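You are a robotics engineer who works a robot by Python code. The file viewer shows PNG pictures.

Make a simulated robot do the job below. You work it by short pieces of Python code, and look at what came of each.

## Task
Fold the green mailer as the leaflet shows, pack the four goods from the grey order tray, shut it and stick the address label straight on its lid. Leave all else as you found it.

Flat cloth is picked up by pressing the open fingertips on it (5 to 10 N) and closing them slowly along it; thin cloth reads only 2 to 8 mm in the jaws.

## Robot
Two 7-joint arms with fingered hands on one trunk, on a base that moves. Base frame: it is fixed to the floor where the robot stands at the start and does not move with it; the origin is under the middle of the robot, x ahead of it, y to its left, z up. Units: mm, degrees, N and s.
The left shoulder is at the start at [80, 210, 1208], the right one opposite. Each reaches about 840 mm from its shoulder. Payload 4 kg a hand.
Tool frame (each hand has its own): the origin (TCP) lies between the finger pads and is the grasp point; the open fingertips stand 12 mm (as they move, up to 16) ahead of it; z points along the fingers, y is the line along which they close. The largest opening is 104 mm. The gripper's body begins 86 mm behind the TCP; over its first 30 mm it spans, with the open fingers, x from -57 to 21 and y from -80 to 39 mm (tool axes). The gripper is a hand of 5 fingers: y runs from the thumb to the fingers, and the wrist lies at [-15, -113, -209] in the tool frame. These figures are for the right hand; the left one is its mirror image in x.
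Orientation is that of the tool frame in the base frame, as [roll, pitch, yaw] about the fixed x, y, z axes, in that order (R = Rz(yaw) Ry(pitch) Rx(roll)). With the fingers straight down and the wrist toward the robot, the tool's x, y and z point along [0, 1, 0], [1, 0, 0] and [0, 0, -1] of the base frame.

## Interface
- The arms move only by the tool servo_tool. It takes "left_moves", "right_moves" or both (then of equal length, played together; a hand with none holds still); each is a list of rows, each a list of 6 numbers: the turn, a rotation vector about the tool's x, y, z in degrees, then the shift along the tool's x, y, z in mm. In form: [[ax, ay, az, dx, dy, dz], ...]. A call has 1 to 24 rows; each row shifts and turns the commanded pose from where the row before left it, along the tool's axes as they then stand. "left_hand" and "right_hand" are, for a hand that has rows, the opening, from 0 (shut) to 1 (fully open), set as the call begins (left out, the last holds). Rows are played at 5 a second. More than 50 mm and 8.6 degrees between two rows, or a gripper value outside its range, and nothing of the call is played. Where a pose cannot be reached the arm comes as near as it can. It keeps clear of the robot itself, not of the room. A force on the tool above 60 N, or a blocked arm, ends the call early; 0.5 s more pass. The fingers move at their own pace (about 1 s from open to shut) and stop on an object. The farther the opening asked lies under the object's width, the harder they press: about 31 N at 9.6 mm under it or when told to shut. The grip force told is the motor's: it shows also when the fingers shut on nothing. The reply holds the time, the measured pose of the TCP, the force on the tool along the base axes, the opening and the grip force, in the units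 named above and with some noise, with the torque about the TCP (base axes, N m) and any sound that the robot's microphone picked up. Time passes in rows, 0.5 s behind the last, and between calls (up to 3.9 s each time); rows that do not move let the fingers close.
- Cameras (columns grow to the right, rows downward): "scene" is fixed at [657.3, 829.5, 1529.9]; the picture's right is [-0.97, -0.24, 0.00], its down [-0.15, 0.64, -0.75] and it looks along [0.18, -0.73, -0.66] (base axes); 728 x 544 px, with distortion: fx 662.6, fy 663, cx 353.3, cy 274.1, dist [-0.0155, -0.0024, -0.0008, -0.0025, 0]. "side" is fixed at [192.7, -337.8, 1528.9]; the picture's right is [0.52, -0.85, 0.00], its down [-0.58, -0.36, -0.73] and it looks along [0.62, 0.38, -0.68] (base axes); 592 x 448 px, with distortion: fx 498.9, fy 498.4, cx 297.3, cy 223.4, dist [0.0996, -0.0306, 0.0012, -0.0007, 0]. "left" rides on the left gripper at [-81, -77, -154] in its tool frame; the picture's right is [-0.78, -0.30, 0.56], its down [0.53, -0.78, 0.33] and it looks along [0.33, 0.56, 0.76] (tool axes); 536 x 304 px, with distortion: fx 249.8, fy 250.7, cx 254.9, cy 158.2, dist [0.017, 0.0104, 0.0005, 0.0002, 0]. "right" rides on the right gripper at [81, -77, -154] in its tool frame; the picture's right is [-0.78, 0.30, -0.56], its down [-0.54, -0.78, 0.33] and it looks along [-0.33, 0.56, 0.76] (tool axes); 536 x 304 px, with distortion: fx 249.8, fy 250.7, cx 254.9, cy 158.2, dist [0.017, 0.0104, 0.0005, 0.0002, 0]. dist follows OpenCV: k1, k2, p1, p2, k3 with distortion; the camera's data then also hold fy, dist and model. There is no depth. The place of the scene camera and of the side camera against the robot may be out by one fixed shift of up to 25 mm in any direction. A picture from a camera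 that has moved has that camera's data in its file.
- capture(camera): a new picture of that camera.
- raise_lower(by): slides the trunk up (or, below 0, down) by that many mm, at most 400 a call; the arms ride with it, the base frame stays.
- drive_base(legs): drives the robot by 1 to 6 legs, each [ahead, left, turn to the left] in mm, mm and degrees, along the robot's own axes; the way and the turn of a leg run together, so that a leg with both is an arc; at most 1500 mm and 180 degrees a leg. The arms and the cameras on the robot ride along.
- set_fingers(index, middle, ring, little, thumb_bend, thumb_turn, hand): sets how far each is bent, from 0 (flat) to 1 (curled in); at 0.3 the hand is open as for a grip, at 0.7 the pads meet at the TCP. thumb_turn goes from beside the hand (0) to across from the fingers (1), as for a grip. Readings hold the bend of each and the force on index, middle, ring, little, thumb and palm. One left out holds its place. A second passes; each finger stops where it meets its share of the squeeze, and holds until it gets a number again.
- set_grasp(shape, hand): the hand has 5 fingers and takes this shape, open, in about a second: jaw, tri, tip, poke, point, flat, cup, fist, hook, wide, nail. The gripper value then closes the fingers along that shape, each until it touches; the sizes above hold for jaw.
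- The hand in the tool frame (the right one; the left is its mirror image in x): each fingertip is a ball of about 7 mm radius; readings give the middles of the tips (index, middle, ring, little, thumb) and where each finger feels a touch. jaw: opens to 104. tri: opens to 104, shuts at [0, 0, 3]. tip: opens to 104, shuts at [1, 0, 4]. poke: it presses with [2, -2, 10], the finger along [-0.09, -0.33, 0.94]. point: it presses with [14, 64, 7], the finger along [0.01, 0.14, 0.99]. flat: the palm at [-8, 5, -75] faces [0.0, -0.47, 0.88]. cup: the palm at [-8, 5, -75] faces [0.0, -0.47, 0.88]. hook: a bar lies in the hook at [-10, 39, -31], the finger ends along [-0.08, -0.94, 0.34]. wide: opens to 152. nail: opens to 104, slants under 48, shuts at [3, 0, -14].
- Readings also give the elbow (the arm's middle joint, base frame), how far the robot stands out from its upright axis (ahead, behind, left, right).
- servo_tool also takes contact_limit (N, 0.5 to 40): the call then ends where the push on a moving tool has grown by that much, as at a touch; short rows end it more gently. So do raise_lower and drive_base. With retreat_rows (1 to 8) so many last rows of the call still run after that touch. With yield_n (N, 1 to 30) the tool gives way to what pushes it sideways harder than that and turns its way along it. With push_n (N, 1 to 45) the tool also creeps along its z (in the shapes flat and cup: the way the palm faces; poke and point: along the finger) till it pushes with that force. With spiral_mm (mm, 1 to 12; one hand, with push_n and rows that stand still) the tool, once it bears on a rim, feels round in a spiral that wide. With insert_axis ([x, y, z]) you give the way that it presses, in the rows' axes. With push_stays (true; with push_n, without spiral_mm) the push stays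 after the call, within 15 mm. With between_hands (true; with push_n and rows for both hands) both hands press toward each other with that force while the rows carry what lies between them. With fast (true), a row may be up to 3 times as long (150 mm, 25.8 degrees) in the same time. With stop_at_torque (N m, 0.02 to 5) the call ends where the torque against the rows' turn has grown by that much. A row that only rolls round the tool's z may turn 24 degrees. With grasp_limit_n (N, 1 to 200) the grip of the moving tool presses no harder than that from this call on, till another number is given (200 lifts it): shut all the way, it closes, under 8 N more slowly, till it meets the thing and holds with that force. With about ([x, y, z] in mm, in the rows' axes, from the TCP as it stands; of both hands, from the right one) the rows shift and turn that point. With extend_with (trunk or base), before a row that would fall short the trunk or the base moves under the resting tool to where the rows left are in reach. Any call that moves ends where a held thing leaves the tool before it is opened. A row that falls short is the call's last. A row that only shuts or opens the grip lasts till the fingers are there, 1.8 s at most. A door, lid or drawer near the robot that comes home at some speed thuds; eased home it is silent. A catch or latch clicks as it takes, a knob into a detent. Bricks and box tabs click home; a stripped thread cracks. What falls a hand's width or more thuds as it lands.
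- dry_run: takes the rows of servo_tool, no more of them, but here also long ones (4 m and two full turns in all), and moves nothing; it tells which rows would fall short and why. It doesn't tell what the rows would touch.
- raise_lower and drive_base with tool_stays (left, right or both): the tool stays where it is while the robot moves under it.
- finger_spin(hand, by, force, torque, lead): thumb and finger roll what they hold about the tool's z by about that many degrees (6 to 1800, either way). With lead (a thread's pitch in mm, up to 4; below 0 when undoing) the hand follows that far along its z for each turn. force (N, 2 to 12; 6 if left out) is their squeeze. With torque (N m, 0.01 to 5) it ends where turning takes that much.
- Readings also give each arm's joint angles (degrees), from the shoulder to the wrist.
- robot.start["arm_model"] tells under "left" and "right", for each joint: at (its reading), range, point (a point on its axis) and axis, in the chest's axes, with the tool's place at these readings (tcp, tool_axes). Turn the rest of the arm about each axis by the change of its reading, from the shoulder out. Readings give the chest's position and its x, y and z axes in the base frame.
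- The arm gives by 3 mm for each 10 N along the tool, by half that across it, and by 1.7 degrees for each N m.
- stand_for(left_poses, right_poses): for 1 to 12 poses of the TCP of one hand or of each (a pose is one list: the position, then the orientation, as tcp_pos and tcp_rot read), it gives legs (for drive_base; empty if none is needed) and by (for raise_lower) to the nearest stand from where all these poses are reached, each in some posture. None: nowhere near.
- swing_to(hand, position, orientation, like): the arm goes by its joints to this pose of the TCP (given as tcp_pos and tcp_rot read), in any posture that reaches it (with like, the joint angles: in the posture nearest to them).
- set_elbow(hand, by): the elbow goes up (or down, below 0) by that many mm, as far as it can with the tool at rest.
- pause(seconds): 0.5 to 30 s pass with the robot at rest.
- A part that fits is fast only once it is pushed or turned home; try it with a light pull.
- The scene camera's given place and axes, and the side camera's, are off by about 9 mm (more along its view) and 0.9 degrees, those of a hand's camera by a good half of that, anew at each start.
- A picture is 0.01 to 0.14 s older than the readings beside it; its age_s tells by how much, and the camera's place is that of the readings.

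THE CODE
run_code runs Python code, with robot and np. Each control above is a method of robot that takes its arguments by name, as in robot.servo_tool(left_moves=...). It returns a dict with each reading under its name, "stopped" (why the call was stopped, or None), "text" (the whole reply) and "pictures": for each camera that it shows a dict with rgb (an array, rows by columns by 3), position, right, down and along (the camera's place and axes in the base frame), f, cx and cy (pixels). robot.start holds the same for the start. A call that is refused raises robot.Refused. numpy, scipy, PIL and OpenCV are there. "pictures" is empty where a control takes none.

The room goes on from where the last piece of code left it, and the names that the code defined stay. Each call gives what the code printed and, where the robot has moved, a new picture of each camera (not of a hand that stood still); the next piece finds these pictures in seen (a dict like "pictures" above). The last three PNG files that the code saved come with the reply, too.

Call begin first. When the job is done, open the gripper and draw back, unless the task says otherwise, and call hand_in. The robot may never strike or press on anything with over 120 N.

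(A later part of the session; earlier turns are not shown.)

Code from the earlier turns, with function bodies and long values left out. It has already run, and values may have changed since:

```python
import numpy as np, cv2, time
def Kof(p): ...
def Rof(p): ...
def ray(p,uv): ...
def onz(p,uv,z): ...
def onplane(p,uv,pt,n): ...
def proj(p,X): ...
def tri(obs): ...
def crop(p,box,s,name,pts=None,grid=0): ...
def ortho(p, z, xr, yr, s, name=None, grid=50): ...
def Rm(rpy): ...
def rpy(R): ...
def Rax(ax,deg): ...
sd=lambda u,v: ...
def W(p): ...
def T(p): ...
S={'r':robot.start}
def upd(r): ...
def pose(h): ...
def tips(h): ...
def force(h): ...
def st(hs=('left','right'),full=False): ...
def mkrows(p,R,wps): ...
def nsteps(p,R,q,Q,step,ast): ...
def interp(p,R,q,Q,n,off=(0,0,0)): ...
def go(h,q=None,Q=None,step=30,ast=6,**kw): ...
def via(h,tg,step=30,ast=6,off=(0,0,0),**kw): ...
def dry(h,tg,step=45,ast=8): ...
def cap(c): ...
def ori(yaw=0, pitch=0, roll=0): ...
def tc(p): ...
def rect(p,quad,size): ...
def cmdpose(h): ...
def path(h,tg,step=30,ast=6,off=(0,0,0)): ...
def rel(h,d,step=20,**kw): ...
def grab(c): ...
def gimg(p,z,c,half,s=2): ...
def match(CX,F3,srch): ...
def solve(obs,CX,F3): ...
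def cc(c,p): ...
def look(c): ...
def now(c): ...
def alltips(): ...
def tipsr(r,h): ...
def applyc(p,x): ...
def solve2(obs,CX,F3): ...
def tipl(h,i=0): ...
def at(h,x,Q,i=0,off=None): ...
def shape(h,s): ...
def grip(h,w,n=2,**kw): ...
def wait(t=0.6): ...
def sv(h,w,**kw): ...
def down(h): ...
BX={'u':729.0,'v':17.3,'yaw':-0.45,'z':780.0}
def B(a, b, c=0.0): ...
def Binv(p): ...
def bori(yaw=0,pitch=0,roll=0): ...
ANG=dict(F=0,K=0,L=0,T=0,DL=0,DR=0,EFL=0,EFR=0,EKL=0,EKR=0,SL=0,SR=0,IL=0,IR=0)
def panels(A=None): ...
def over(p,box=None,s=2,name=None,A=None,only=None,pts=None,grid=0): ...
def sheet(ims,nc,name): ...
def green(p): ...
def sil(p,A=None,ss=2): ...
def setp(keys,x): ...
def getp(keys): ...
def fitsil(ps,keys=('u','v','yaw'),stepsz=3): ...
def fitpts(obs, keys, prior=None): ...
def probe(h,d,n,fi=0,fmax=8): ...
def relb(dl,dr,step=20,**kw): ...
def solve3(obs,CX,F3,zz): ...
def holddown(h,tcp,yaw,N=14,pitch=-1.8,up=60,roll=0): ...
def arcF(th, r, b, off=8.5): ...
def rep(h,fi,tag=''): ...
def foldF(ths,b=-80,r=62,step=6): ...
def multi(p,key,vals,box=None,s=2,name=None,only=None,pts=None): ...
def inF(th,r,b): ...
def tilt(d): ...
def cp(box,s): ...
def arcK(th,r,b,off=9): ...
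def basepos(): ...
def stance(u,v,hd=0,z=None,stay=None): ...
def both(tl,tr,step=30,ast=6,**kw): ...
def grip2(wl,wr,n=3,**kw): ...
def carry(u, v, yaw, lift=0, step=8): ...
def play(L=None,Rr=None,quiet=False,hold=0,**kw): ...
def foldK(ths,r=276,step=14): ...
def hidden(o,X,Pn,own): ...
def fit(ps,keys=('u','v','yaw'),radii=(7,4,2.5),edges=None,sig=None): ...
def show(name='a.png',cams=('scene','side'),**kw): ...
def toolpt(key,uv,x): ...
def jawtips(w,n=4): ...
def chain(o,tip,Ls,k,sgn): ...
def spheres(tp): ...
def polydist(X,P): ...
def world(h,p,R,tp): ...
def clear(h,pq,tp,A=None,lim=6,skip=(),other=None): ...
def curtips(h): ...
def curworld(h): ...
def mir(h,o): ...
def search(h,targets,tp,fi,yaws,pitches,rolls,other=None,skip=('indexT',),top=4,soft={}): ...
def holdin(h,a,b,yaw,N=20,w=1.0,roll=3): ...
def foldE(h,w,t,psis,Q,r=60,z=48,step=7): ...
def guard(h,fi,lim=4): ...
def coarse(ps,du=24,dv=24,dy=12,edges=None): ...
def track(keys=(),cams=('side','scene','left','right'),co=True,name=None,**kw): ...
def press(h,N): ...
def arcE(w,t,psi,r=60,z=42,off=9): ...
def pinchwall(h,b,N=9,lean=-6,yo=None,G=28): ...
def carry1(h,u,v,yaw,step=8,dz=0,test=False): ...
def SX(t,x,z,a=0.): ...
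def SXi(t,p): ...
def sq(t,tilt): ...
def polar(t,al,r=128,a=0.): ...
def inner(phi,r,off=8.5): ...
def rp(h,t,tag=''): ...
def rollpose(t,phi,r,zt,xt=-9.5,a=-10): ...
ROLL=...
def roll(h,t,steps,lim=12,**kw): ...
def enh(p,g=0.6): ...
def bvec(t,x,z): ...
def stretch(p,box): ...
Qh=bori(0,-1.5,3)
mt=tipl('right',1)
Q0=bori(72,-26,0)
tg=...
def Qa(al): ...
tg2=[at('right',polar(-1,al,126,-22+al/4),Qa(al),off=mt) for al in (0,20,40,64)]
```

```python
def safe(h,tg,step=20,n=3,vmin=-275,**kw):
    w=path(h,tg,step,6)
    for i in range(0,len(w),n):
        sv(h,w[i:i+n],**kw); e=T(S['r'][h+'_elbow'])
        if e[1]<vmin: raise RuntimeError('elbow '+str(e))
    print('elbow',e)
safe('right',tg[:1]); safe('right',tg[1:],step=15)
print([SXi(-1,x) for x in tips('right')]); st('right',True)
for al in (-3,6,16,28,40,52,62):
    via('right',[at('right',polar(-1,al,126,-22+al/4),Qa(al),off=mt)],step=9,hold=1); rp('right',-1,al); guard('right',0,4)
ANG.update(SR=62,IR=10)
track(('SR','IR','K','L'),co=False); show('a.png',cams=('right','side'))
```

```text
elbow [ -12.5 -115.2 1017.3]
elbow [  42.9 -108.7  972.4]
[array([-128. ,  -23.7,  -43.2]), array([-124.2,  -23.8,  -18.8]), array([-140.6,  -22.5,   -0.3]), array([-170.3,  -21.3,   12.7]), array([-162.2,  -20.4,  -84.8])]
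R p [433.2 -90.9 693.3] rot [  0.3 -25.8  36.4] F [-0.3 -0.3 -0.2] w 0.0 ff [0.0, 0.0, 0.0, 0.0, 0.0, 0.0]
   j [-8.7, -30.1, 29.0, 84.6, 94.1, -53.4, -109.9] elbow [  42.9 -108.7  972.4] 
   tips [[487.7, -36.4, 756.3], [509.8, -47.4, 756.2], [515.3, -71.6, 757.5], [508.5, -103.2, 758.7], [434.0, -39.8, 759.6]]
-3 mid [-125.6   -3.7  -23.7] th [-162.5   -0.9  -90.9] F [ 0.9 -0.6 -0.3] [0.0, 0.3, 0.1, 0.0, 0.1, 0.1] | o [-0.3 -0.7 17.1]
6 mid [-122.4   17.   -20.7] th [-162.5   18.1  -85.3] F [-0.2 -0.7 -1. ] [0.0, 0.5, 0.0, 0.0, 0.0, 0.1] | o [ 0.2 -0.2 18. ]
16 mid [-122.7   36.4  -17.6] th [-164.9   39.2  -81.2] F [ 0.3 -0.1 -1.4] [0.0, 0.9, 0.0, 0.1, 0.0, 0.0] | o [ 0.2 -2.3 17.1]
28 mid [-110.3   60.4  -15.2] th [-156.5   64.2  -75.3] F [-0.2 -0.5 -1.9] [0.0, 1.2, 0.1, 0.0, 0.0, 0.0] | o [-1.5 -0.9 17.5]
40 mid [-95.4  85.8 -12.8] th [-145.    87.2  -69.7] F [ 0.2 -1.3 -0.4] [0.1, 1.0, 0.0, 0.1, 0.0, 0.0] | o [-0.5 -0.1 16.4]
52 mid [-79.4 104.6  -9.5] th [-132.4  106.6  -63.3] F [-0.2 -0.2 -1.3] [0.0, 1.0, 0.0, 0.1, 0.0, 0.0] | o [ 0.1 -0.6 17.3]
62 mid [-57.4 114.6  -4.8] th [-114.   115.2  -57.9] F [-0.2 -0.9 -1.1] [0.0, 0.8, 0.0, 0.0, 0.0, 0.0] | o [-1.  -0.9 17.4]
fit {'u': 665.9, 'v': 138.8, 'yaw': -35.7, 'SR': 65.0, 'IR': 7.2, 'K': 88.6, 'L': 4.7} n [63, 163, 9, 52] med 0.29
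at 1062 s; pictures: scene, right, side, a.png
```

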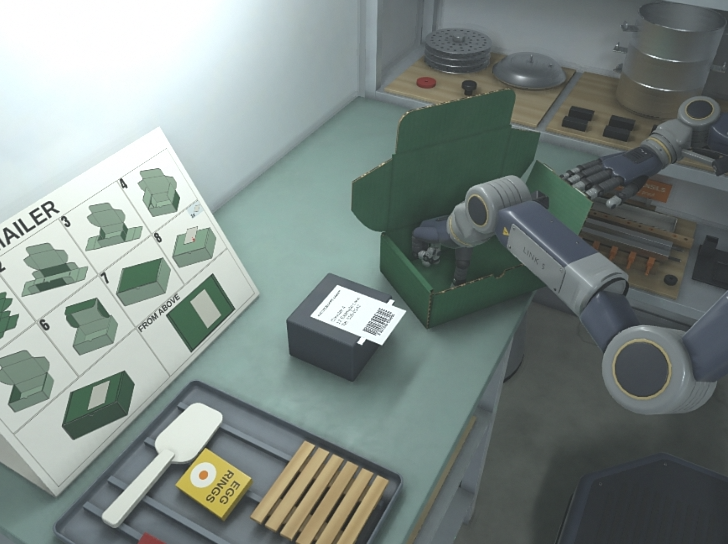

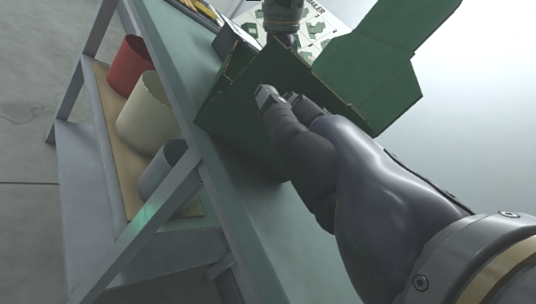

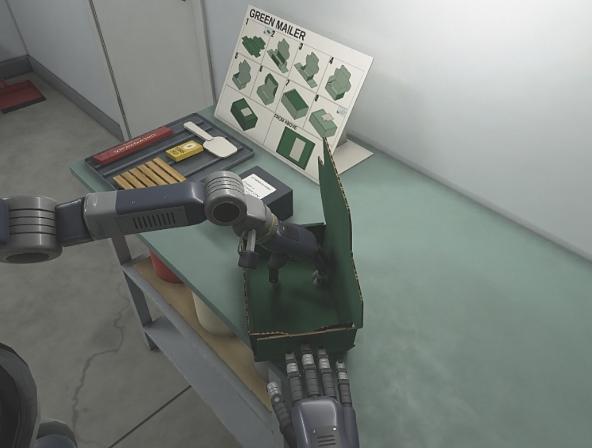

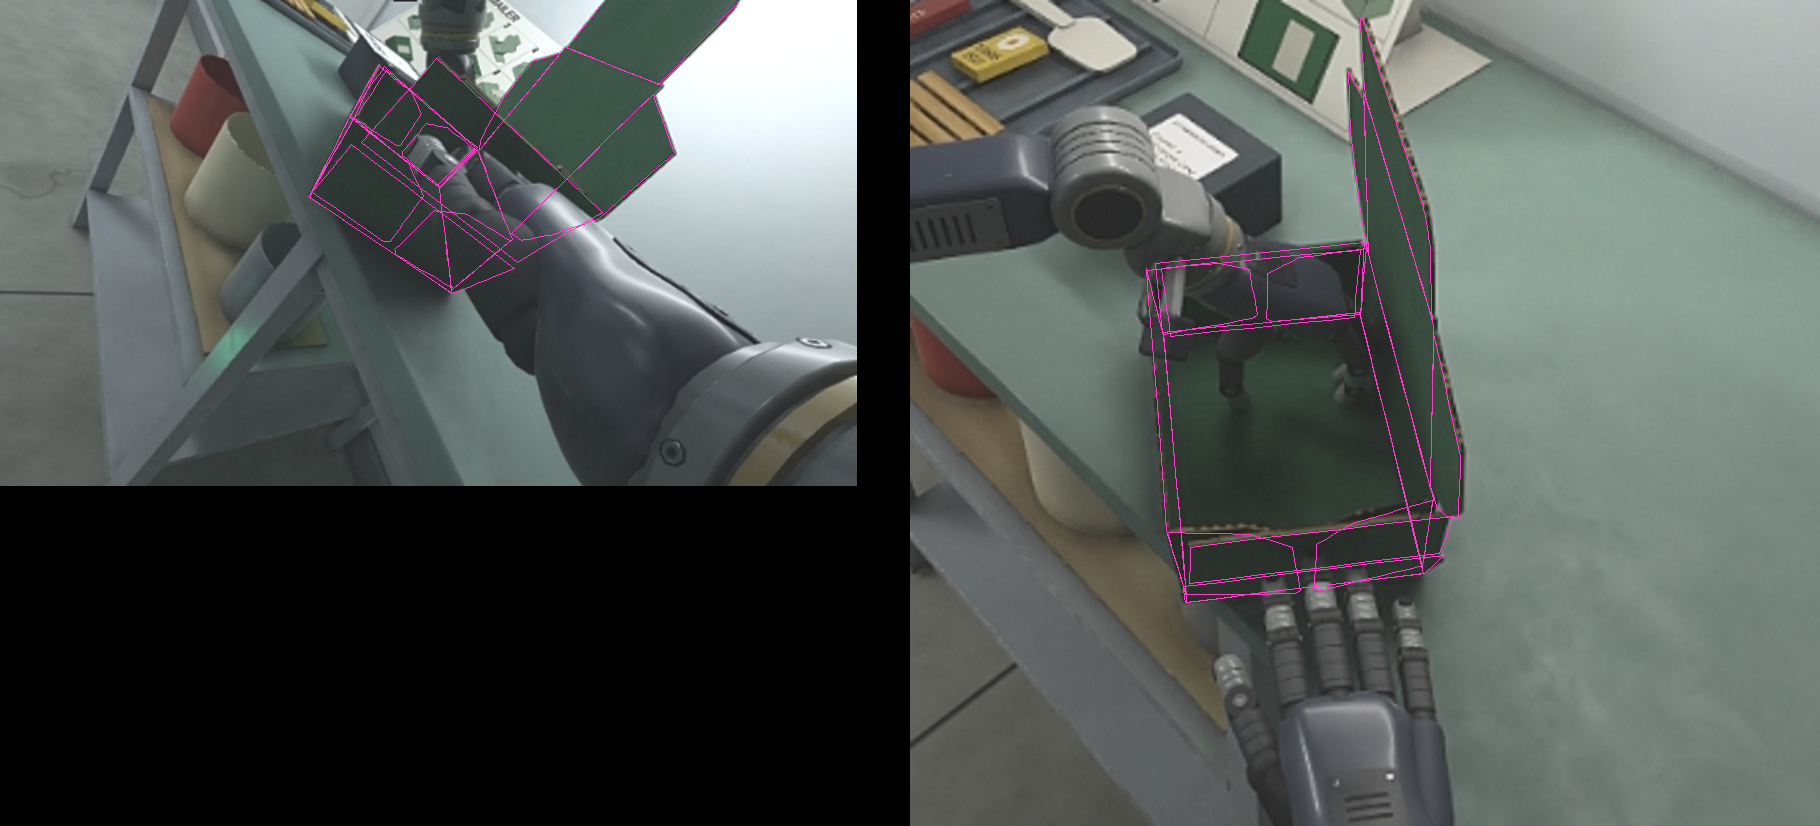

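```python
Q=sq(-1,26)
for al in (67,74,82,89,95):
    via('right',[at('right',polar(-1,al,126,-4),Q,off=mt)],step=6,hold=1); rp('right',-1,al); guard('right',0,3)
ANG.update(SR=90,IR=22,EFR=90,EKR=90)
track(('SR','IR','F','K','L'),co=False); show('a.png',cams=('right','side'))
```

```text
67 mid [-48.4 120.   -2.7] th [-104.8  122.8  -54.7] F [-0.8 -0.5 -0.2] [0.0, 0.8, 0.0, 0.0, 0.1, 0.1] | o [-0.3 -1.8 18. ]
74 mid [-34.7 121.6  -4.1] th [-89.7 125.9 -56.1] F [ 0.4 -0.3 -0.3] [0.0, 0.9, 0.0, 0.0, 0.0, 0.0] | o [-1.4 -1.3 18.3]
82 mid [-17.1 125.5  -5.6] th [-73.1 130.2 -56. ] F [ 0.6  0.1 -0.5] [0.1, 0.8, 0.0, 0.0, 0.0, 0.0] | o [-0.6 -0.6 18.1]
89 mid [ -0.7 135.8  -5.2] th [-58.3 132.5 -56.4] F [ 0.  -1.1  0.2] [0.0, 0.8, 0.0, 0.1, 0.0, 0.1] | o [-0.2 -0.2 18. ]
95 mid [ 11.8 124.5  -4. ] th [-44.2 129.7 -55.6] F [-0.5 -2.3  0.9] [0.0, 1.4, 0.0, 0.0, 0.0, 0.0] | o [-0.3 -1.2 18.3]
fit {'u': 667.1, 'v': 138.5, 'yaw': -35.7, 'SR': 97.3, 'IR': 10.6, 'F': 83.2, 'K': 89.6, 'L': 3.7} n [67, 131, 11, 49] med 0.36
at 1068 s; pictures: scene, right, side, a.png
```

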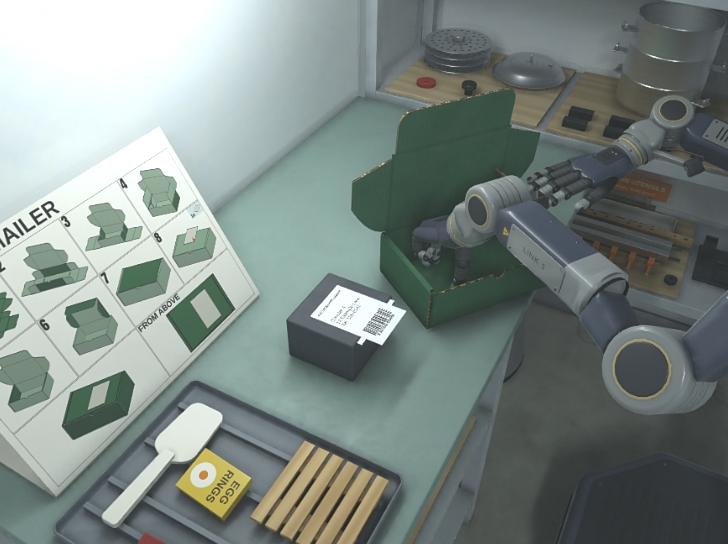

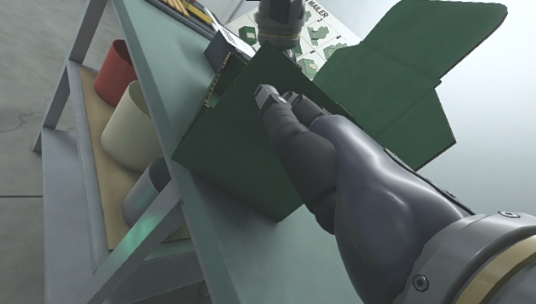

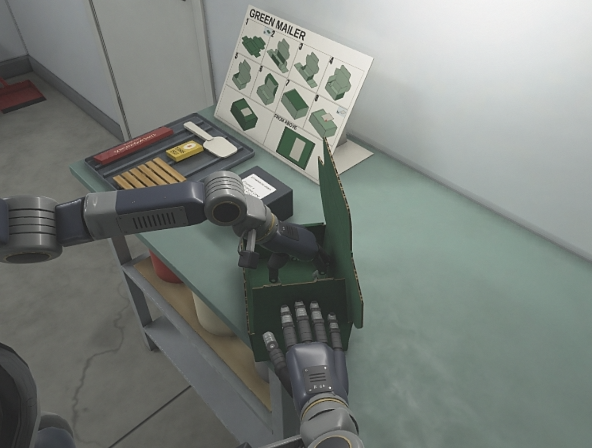

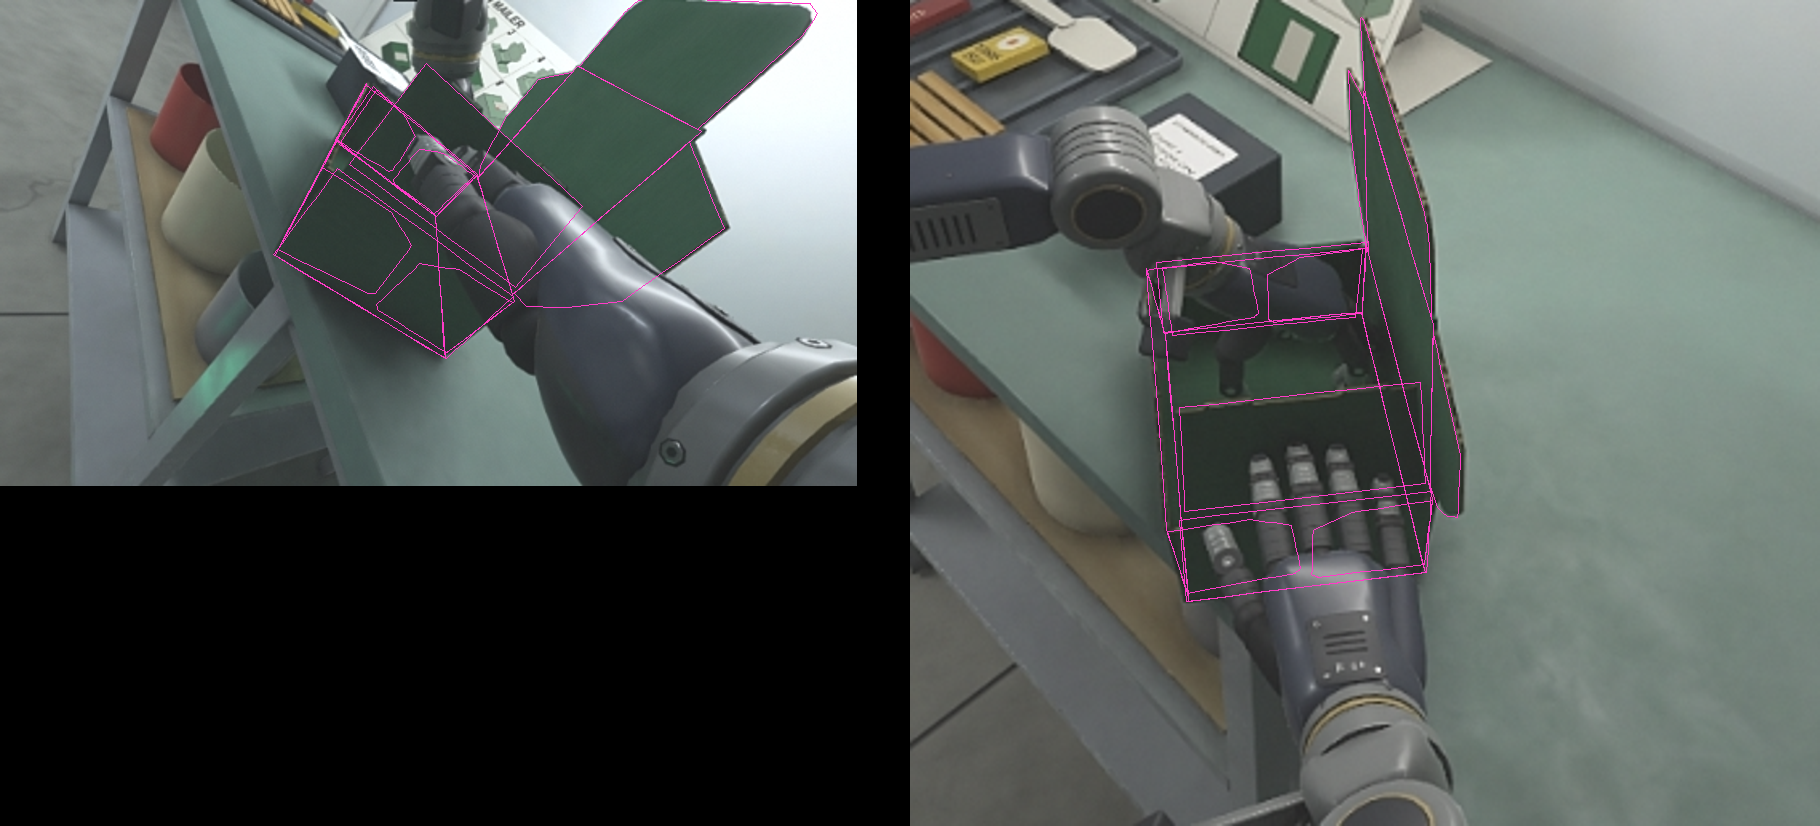

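```python
ANG.update(SR=91,IR=20)
via('right',[at('right',SX(-1,8,134,-2),Q,off=mt)],step=7,hold=1); rp('right',-1,'flat')
shape('right','wide'); rp('right',-1,'wide')
Q=sq(-1,30)
via('right',[at('right',SX(-1,4,136,0),Q,1)],step=7,hold=1); rp('right',-1,'wide2')
shape('right','jaw'); rp('right',-1,'jaw')
via('right',[at('right',SX(-1,*inner(20,50),0),Q,1)],step=7,hold=1); rp('right',-1,'jaw2')
print({k:v for k,v in clear('left',pose('left'),curtips('left'),A={'SR':91,'IR':35},lim=25).items() if 'IR' in k})
roll('right',-1,ROLL[:5],lim=8)
ANG.update(SR=90,IR=95)
show('a.png',cams=('left','side'))
```

```text
flat mid [  9.7 138.6  -3.2] th [-46.9 139.7 -54.9] F [ 0.3 -0.5 -0.1] [0.1, 0.8, 0.0, 0.0, 0.0, 0.0] | o [-0.5 -1.3 17.9]
wide mid [ -8.1 121.6  -2.2] th [-147.3   48.9  -22.1] F [ 0.7 -0.3  0.3] [0.0, 0.6, 0.1, 0.1, 0.0, 0.0] | o [-0.8 -1.5 17.5]
wide2 mid [  1.5 134.6   1.5] th [-142.1   54.3  -10. ] F [-0.6 -2.5 -0.7] [0.0, 1.0, 0.1, 0.0, 0.0, 0.1] | o [-0.9 -0.3 17.5]
jaw mid [ -7.9 110.7   1.1] th [-113.    50.6  -11.7] F [ 0.2 -0.7  0.3] [0.1, 0.5, 0.1, 0.0, 0.1, 0.0] | o [-0.2 -1.1 18.1]
jaw2 mid [  9.4 129.2  -2.1] th [-93.8  72.4 -12.4] F [ 0.1 -2.4 -1. ] [0.1, 1.6, 0.1, 0.1, 0.0, 0.0] | o [-0.2 -0.6 17.6]
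{'cam-IR': 9}
35 mid [ 24.  127.5   3. ] th [-42.8  84.8  -8.3] F [ 0.8 -2.   0.8] [2.2, 0.2, 0.0, 0.0, 0.0, 0.0] | o [-1.3  0.  16.9]
50 mid [ 34.  118.6   1. ] th [-30.6  76.  -10.4] F [-0.7 -1.6  0.9] [1.4, 0.9, 0.0, 0.0, 0.0, 0.0] | o [-0.  -1.  17.4]
65 mid [ 45.  108.1   1.2] th [-19.   66.9  -9.4] F [ 0.5 -1.8  1.1] [0.1, 2.2, 0.0, 0.0, 0.1, 0.1] | o [-0.3 -0.3 18.2]
80 mid [52.3 96.3  1.9] th [-11.8  52.9 -10. ] F [-0.  -1.   1.3] [0.1, 1.7, 0.0, 0.0, 0.0, 0.1] | o [-0.5 -0.9 18.2]
95 mid [57.5 86.7  1.1] th [-11.5  50.2 -10.4] F [-0.  -1.3  1.6] [0.0, 1.7, 0.1, 0.1, 0.0, 0.0] | o [-1.  -1.7 18.7]
at 1081 s; pictures: scene, right, side, a.png
```

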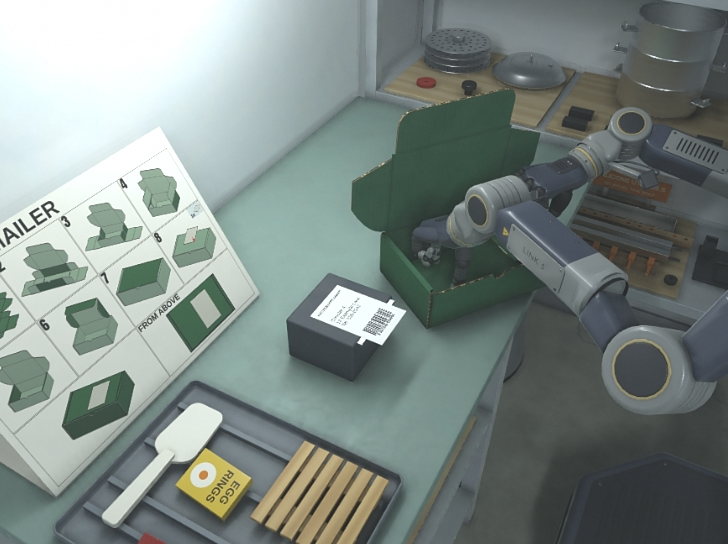

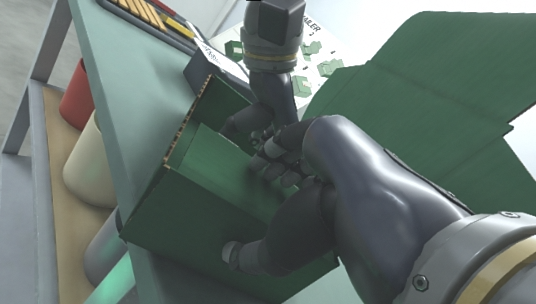

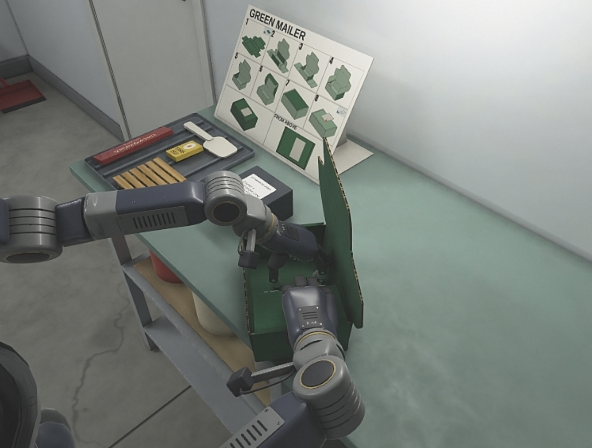

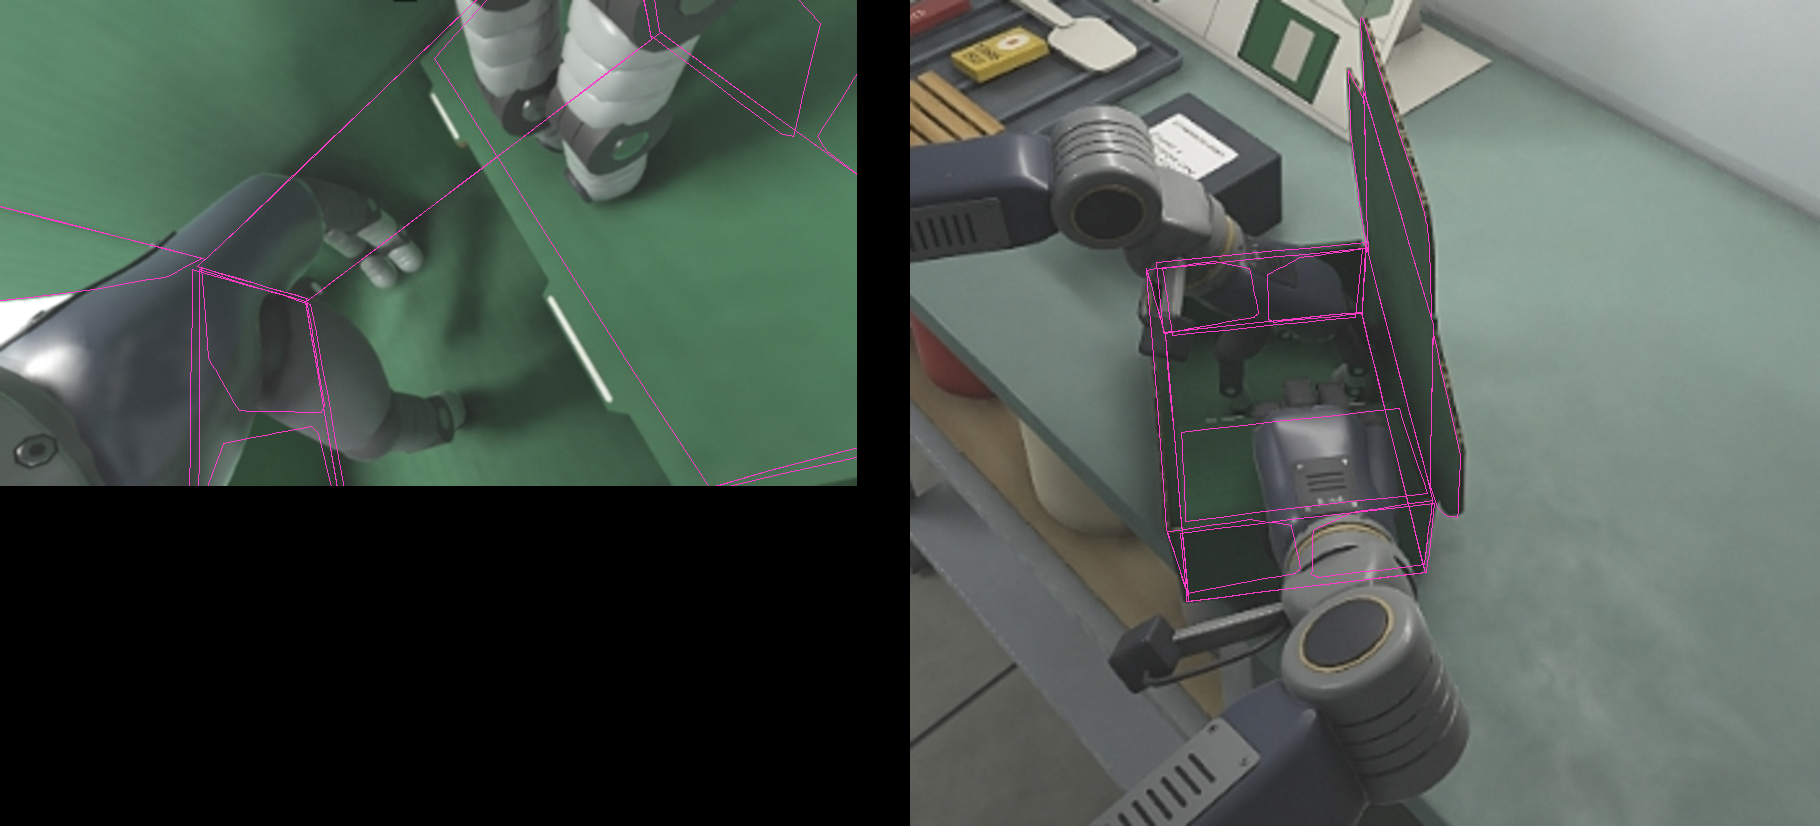

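```python
roll('right',-1,[(108,50,47,-10),(120,50,45,-10),(132,50,43,-10),(144,49,42,-10),(155,47,41,-10.3),(163,45,40,-10.5)],lim=20)
def nul(h,t):
    f=force(h)@Rax('z',BX['yaw']); return np.clip(-t*f[1]*0.35,-1.5,1.5), np.clip((f[2]-1.5)*0.4,-1,1.5)
for w in (0.16,0.12,0.08,0.045,0.0):
    dx,dz=nul('right',-1)
    rel('right',bvec(-1,dx-(1.8 if w>0.06 else 0.8),dz),hold=3,right_hand=w); rp('right',-1,w); print(S['r']['right_gripper_width'])
ANG.update(SR=90,IR=180)
```

```text
108 mid [52.8 68.3  0.3] th [-8.3 47.9 -9.7] F [-0.2 -1.8  3.3] [0.5, 1.1, 0.1, 0.1, 2.7, 0.0] | o [ 0.8 -1.2 16.9]
120 mid [53.9 61.7  0.4] th [-9.9 45.9 -9.6] F [-1.1 -0.   2.6] [1.0, 0.3, 0.8, 0.1, 0.3, 0.0] | o [-1.2 -1.8 17.6]
132 mid [48.  50.8  0.3] th [ -8.   45.8 -10.6] F [-1.4 -0.7  2.9] [1.7, 0.6, 0.5, 0.1, 3.3, 0.1] | o [-0.7 -1.3 17.9]
144 mid [41.8 43.4  0.8] th [ -8.1  44.1 -10.7] F [-0.8 -1.6  3.5] [2.6, 0.4, 0.1, 0.0, 5.8, 0.1] | o [-0.9 -1.2 18.1]
155 mid [33.  38.7  1.4] th [-6.1 44.5 -9.2] F [-0.6 -3.   3.1] [1.9, 0.0, 0.1, 0.0, 4.4, 0.0] | o [-0.4 -1.2 18.2]
163 mid [26.8 37.6  0.7] th [-7.3 42.4 -9.9] F [ 0.6 -2.7  3.6] [6.8, 1.3, 0.0, 0.1, 10.6, 0.1] | o [ 0.1 -1.6 16.8]
0.16 mid [24.3 38.6  0.1] th [ -7.8  42.4 -10.5] F [0.3 0.3 4.4] [8.1, 2.3, 1.6, 0.0, 11.9, 0.0] | o [ 0.  -1.2 16.8]
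20.5
0.12 mid [18.7 38.3 -0.4] th [ -6.1  42.6 -10.5] F [ 2.3 -1.4  1.1] [8.0, 2.3, 1.0, 0.0, 13.1, 0.0] | o [-0.5 -1.8 18.7]
16.0
0.08 mid [13.8 39.8 -0.6] th [ -6.8  42.5 -11.5] F [-0.6  2.4  0.1] [5.8, 1.8, 0.7, 0.2, 6.7, 0.0] | o [-0.5 -0.8 17.2]
11.4
0.045 mid [13.6 38.7 -1.1] th [ -6.5  42.7 -11.6] F [0.1 3.5 1.2] [7.8, 3.3, 0.6, 1.2, 9.6, 0.1] | o [-0. -1. 17.]
8.5
0.0 mid [13.5 38.9 -0.3] th [ -6.5  41.6 -10.5] F [1.1 0.4 1.7] [15.5, 8.0, 2.0, 1.0, 25.3, 0.0] | o [-0.6 -1.2 18.9]
7.0
at 1094 s; pictures: scene, right, side
```

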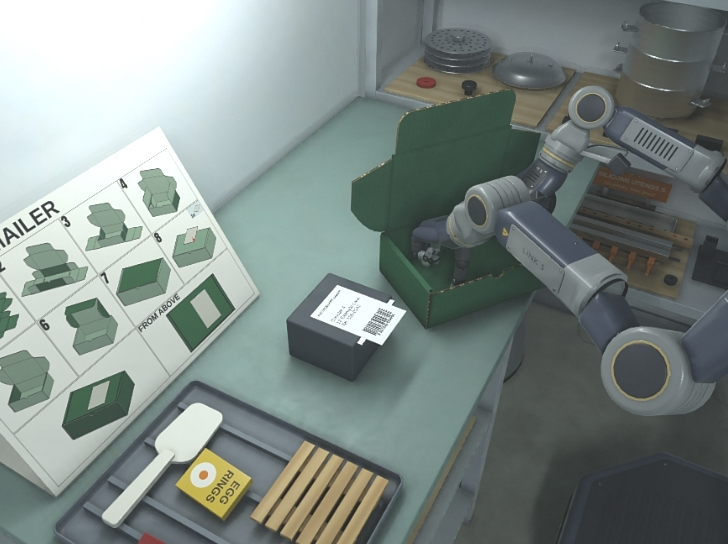

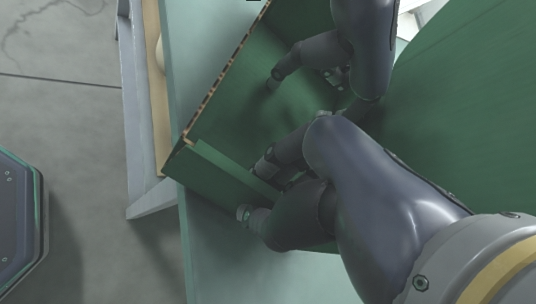

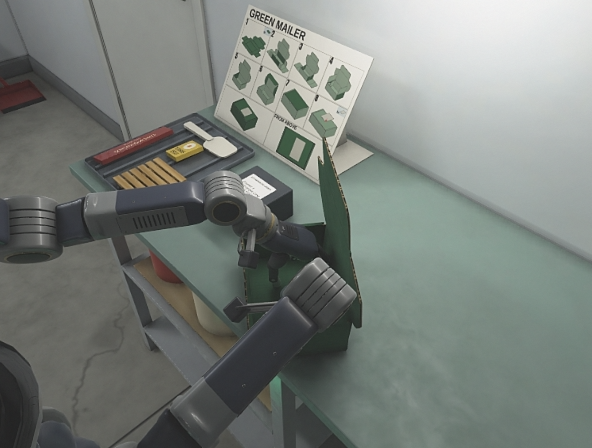

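```python
def avg(c,n=6):
    p=look(c); p['rgb']=np.mean([p['rgb'].astype(float)]+[look(c)['rgb'].astype(float) for i in range(n-1)],0).astype(np.uint8); return p
ps=track(('F','K','L'),co=False)
pp=avg('left'); bx=(366,0,536,170)
sheet([crop(stretch(pp,bx),bx,5.5,None,grid=20),crop(stretch(pp,bx),bx,5.5,None,pts=[B(a,-b,1.2) for a in (-41,-28,28,41,54) for b in (110,113)])],2,'a.png')
q=avg('right'); bx=(130,60,330,240); crop(stretch(q,bx),bx,5,'b.png')
```

```text
fit {'u': 666.0, 'v': 140.1, 'yaw': -36.0, 'F': 86.6, 'K': 88.6, 'L': 4.9} n [46, 116, 10, 39] med 0.42
at 1094 s; pictures: a.png, b.png
```

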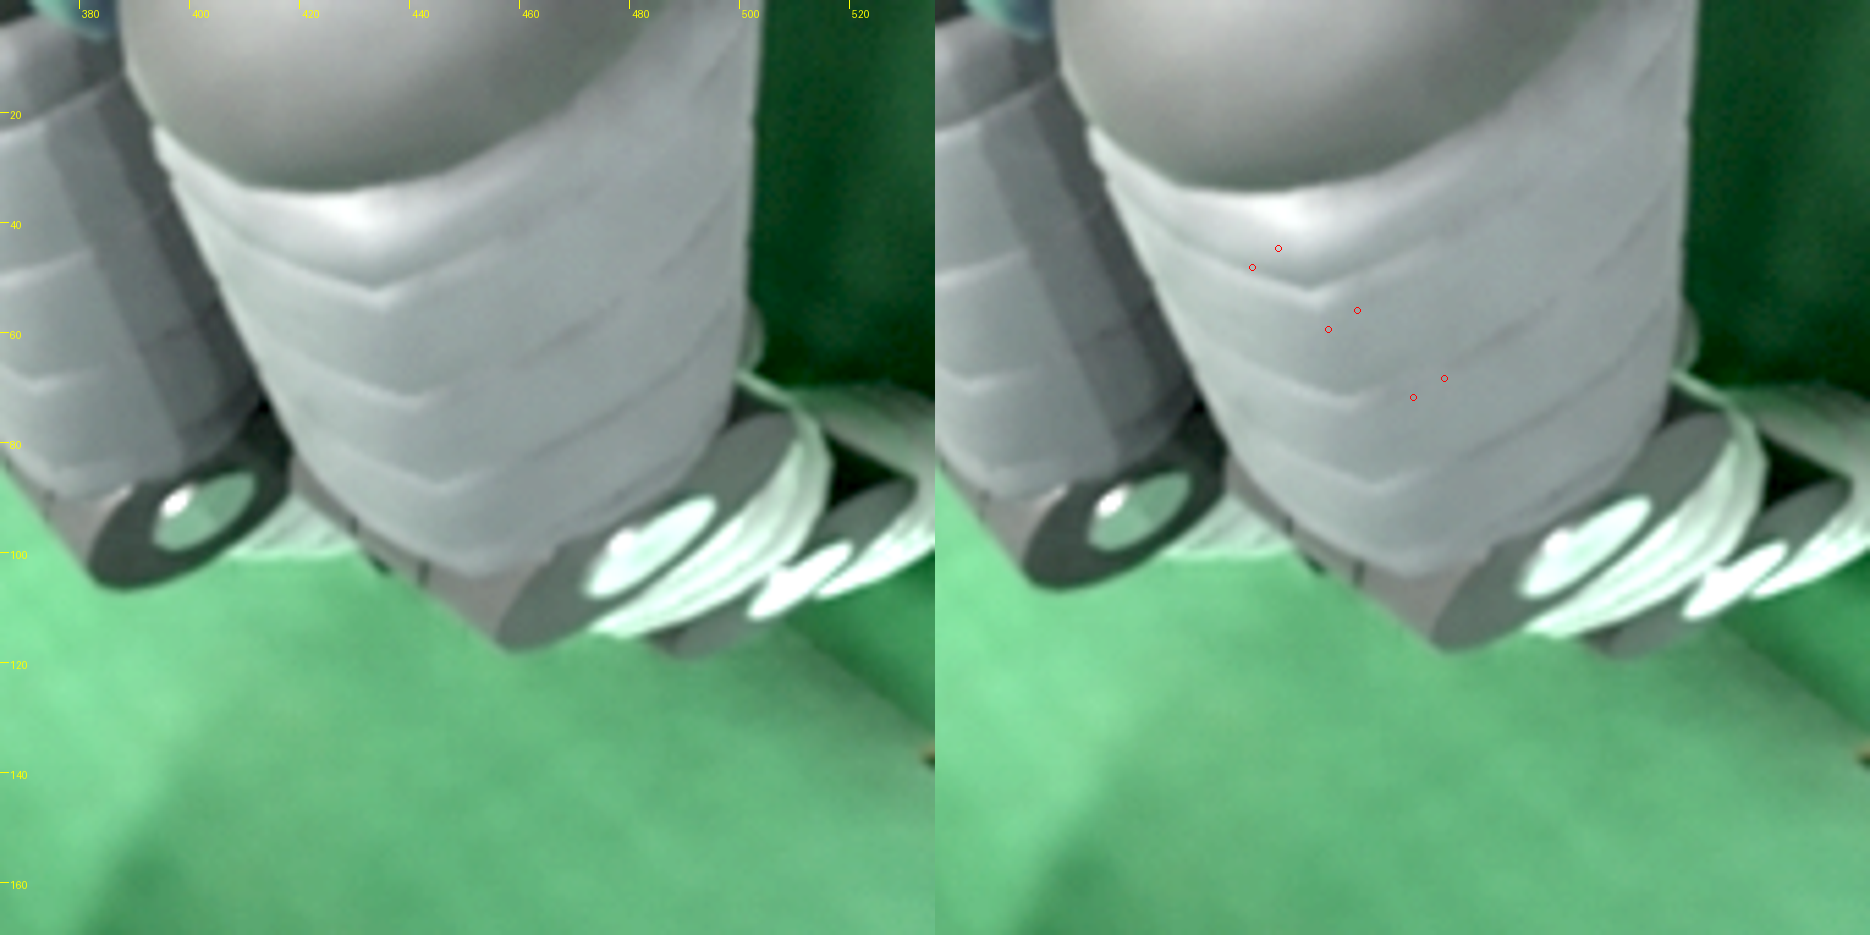

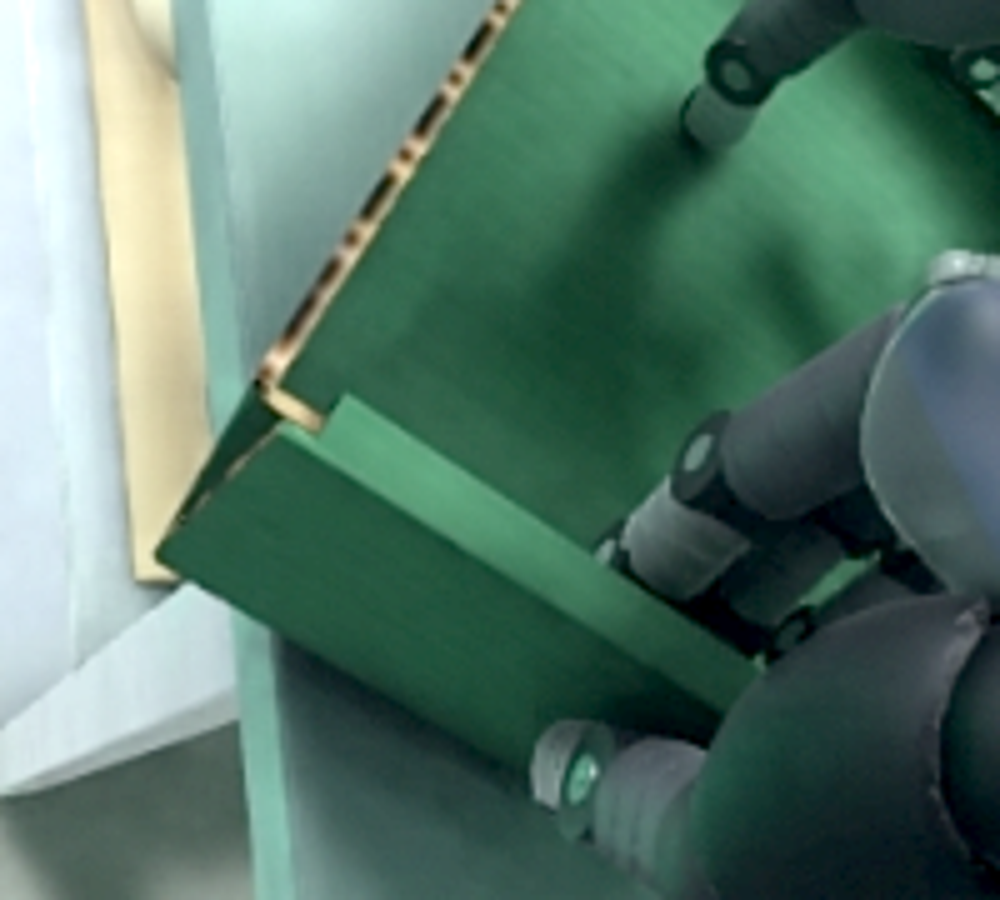

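```python
rel('right',(0,0,-1.5),hold=3); rp('right',-1,'down'); print(S['r']['right_gripper_width'])
for w in (0.04,0.075,0.12):
    rel('right',(0,0,0.01),hold=3,right_hand=w); rp('right',-1,w); print(S['r']['right_gripper_width'])
```

```text
down mid [12.8 38.7  1.8] th [-7.2 41.4 -8.4] F [0.8 1.2 3.5] [15.6, 8.5, 2.0, 1.1, 25.8, 0.1] | o [ 0.2 -0.  17.8]
7.0
0.04 mid [14.3 41.3  1.7] th [-7.1 42.  -8.6] F [-0.1  2.   1.2] [6.2, 3.1, 0.5, 0.5, 8.5, 0.0] | o [-0.3 -0.7 16.7]
7.3
  >> heard: click, click
0.075 mid [13.5 39.3  2.3] th [-8.1 41.8 -8.3] F [-1.   1.5  0.4] [1.3, 1.2, 0.1, 0.5, 1.1, 0.1] | o [ 0.5 -1.4 18. ]
8.7
0.12 mid [16.3 37.   3.7] th [-12.2  41.   -7. ] F [-0.5 -1.   0. ] [0.2, 0.1, 0.0, 0.0, 0.0, 0.0] | o [-0.6 -1.3 17.7]
12.7
at 1099 s; pictures: scene, right, side
```

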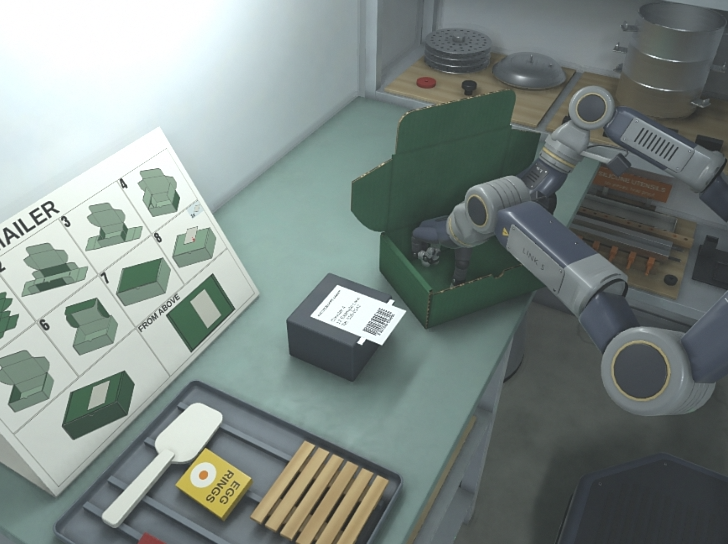

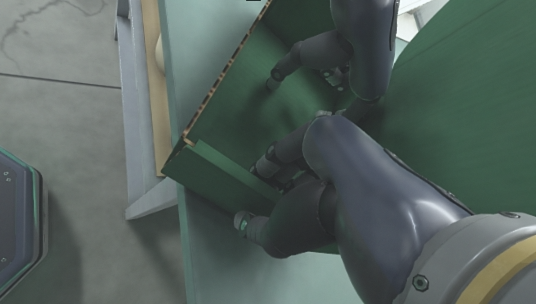

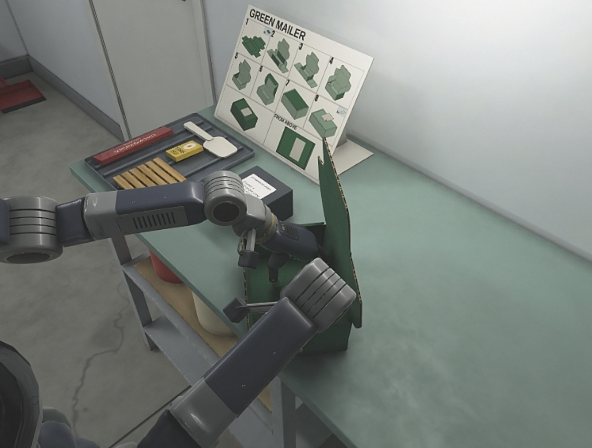

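```python
rel('right',bvec(-1,2,0),hold=3,right_hand=0.35)
rel('right',(0,0,80),step=15); rel('right',bvec(-1,-50,10))
ps=track(('F','K','L'),co=False)
pp=avg('left'); bx=(366,0,536,170)
sheet([crop(stretch(pp,bx),bx,5.5,None,grid=20),crop(stretch(pp,bx),bx,5.5,None,pts=[B(a,-b,1.2) for a in (-41,-28,28,41,54) for b in (110,113)])],2,'a.png')
```

```text
fit {'u': 666.3, 'v': 140.8, 'yaw': -36.1, 'F': 86.5, 'K': 88.8, 'L': 4.6} n [41, 117, 14, 41] med 0.45
at 1103 s; pictures: scene, right, side, a.png
```

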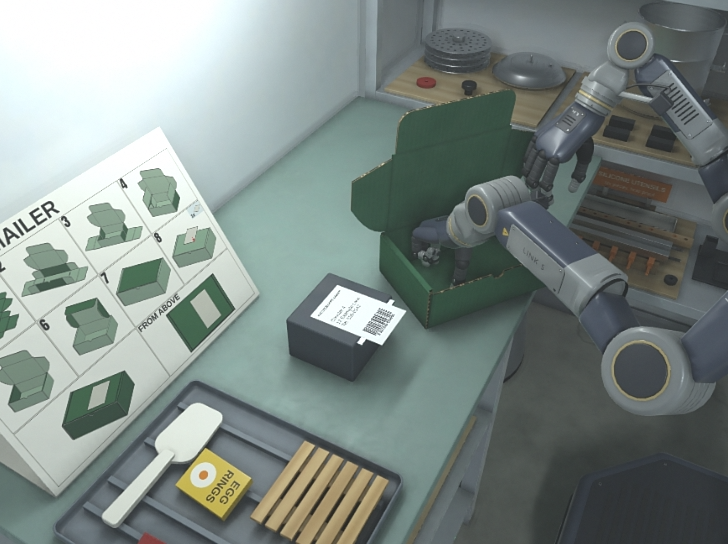

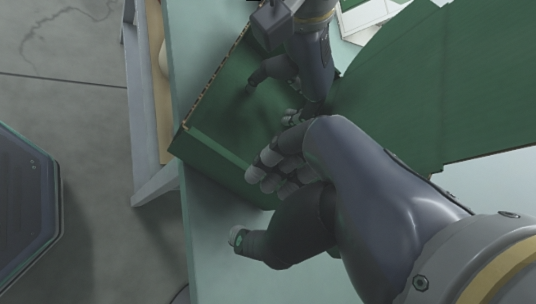

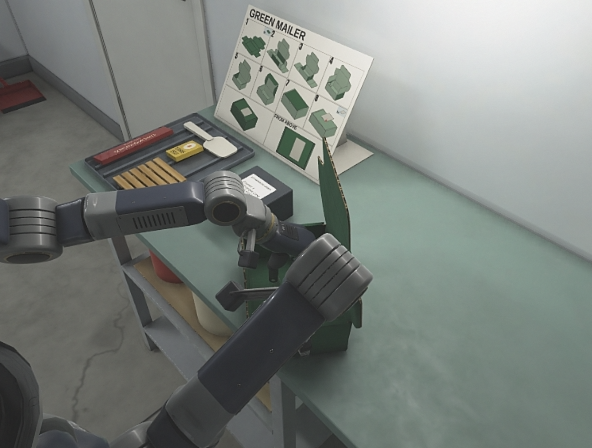

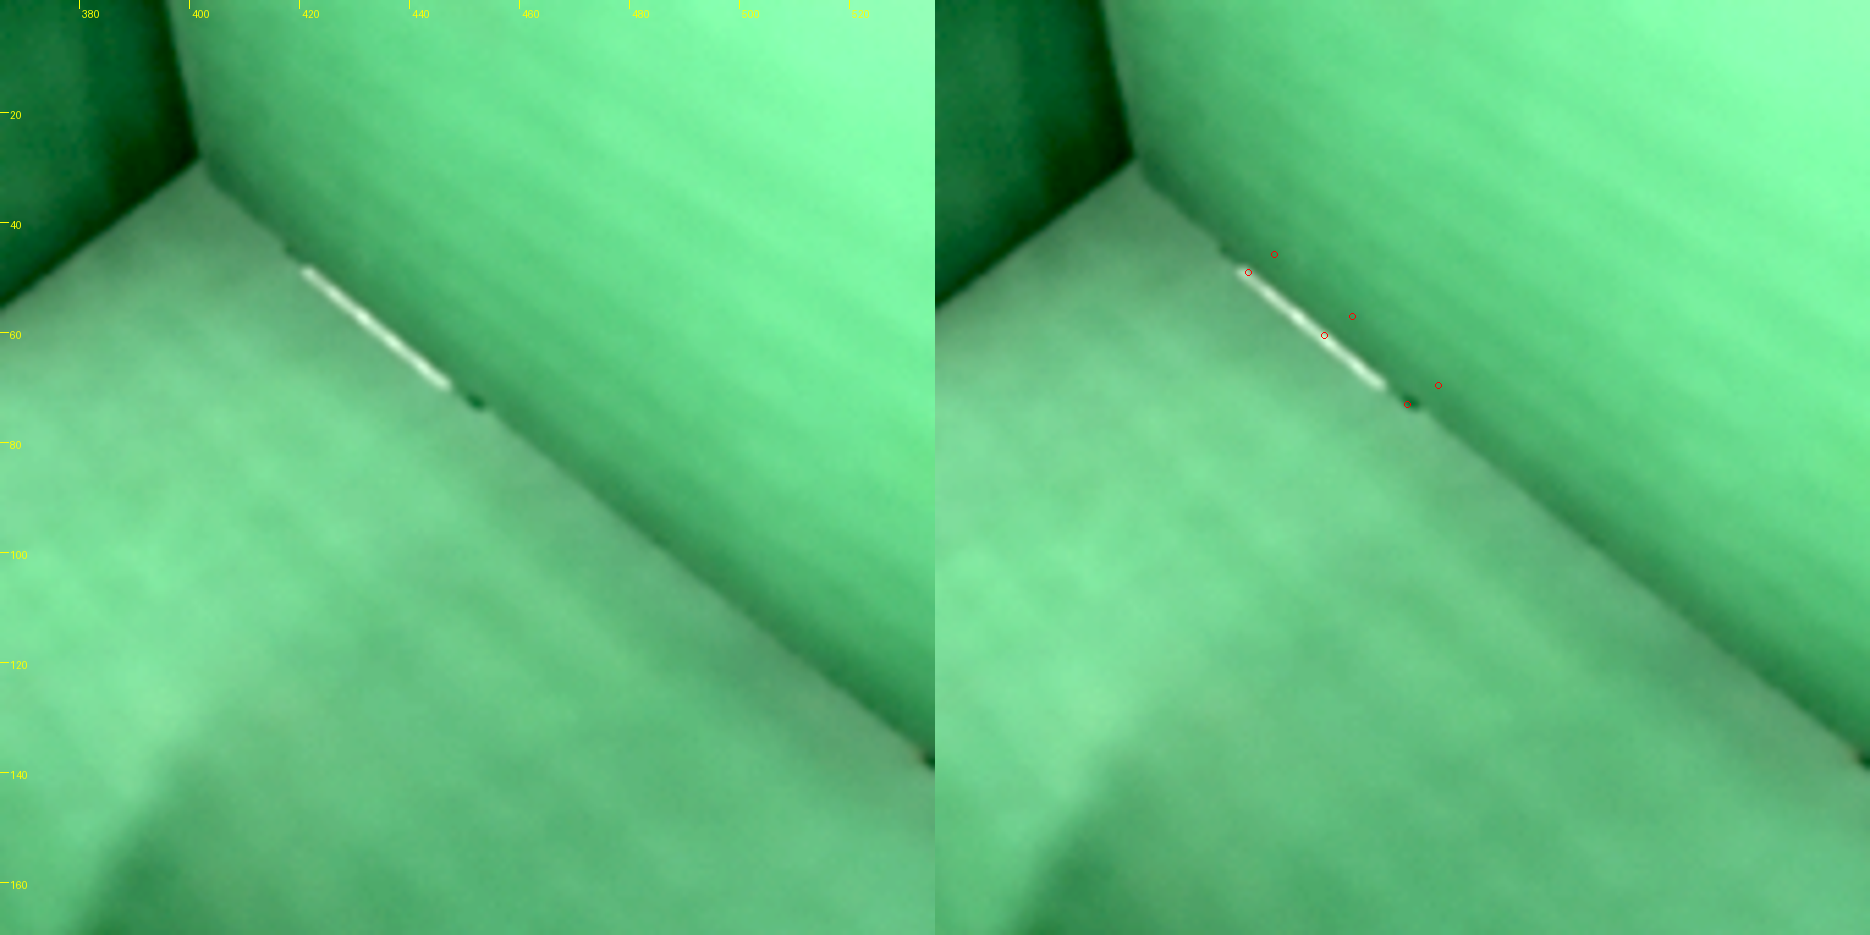

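```python
Q=sq(-1,0)
via('right',[at('right',SX(-1,4.5,100,8),Q,1),at('right',SX(-1,4.5,87,8),Q,1)],step=12,hold=1); rp('right',-1,'above')
rel('right',(0,0,-1),push_n=10,hold=8); rp('right',-1,'press'); print(S['r']['right_touch'])
rel('right',(0,0,25),step=8); rel('right',bvec(-1,-50,20))
p2=avg('left'); bx=(396,20,476,100)
sheet([crop(stretch(pp,bx),bx,10,None),crop(stretch(p2,bx),bx,10,None)],2,'a.png')
```

```text
above mid [ 6.  86.   7.2] th [-45.2  87.7  -3.2] F [0.4 0.2 1.8] [0.0, 1.1, 0.0, 0.0, 0.1, 0.0] | o [-0.5  0.7 17.1]
press mid [ 5.3 85.   5.2] th [-44.8  85.7  -4.3] F [-0.5 -0.9 10.3] [0.0, 11.0, 0.0, 0.1, 0.1, 0.0] | o [-0.1 -0.9 17.2]
[None, [-7.5, 21.6, 10.6], None, None, None]
at 1109 s; pictures: scene, right, side, a.png
```

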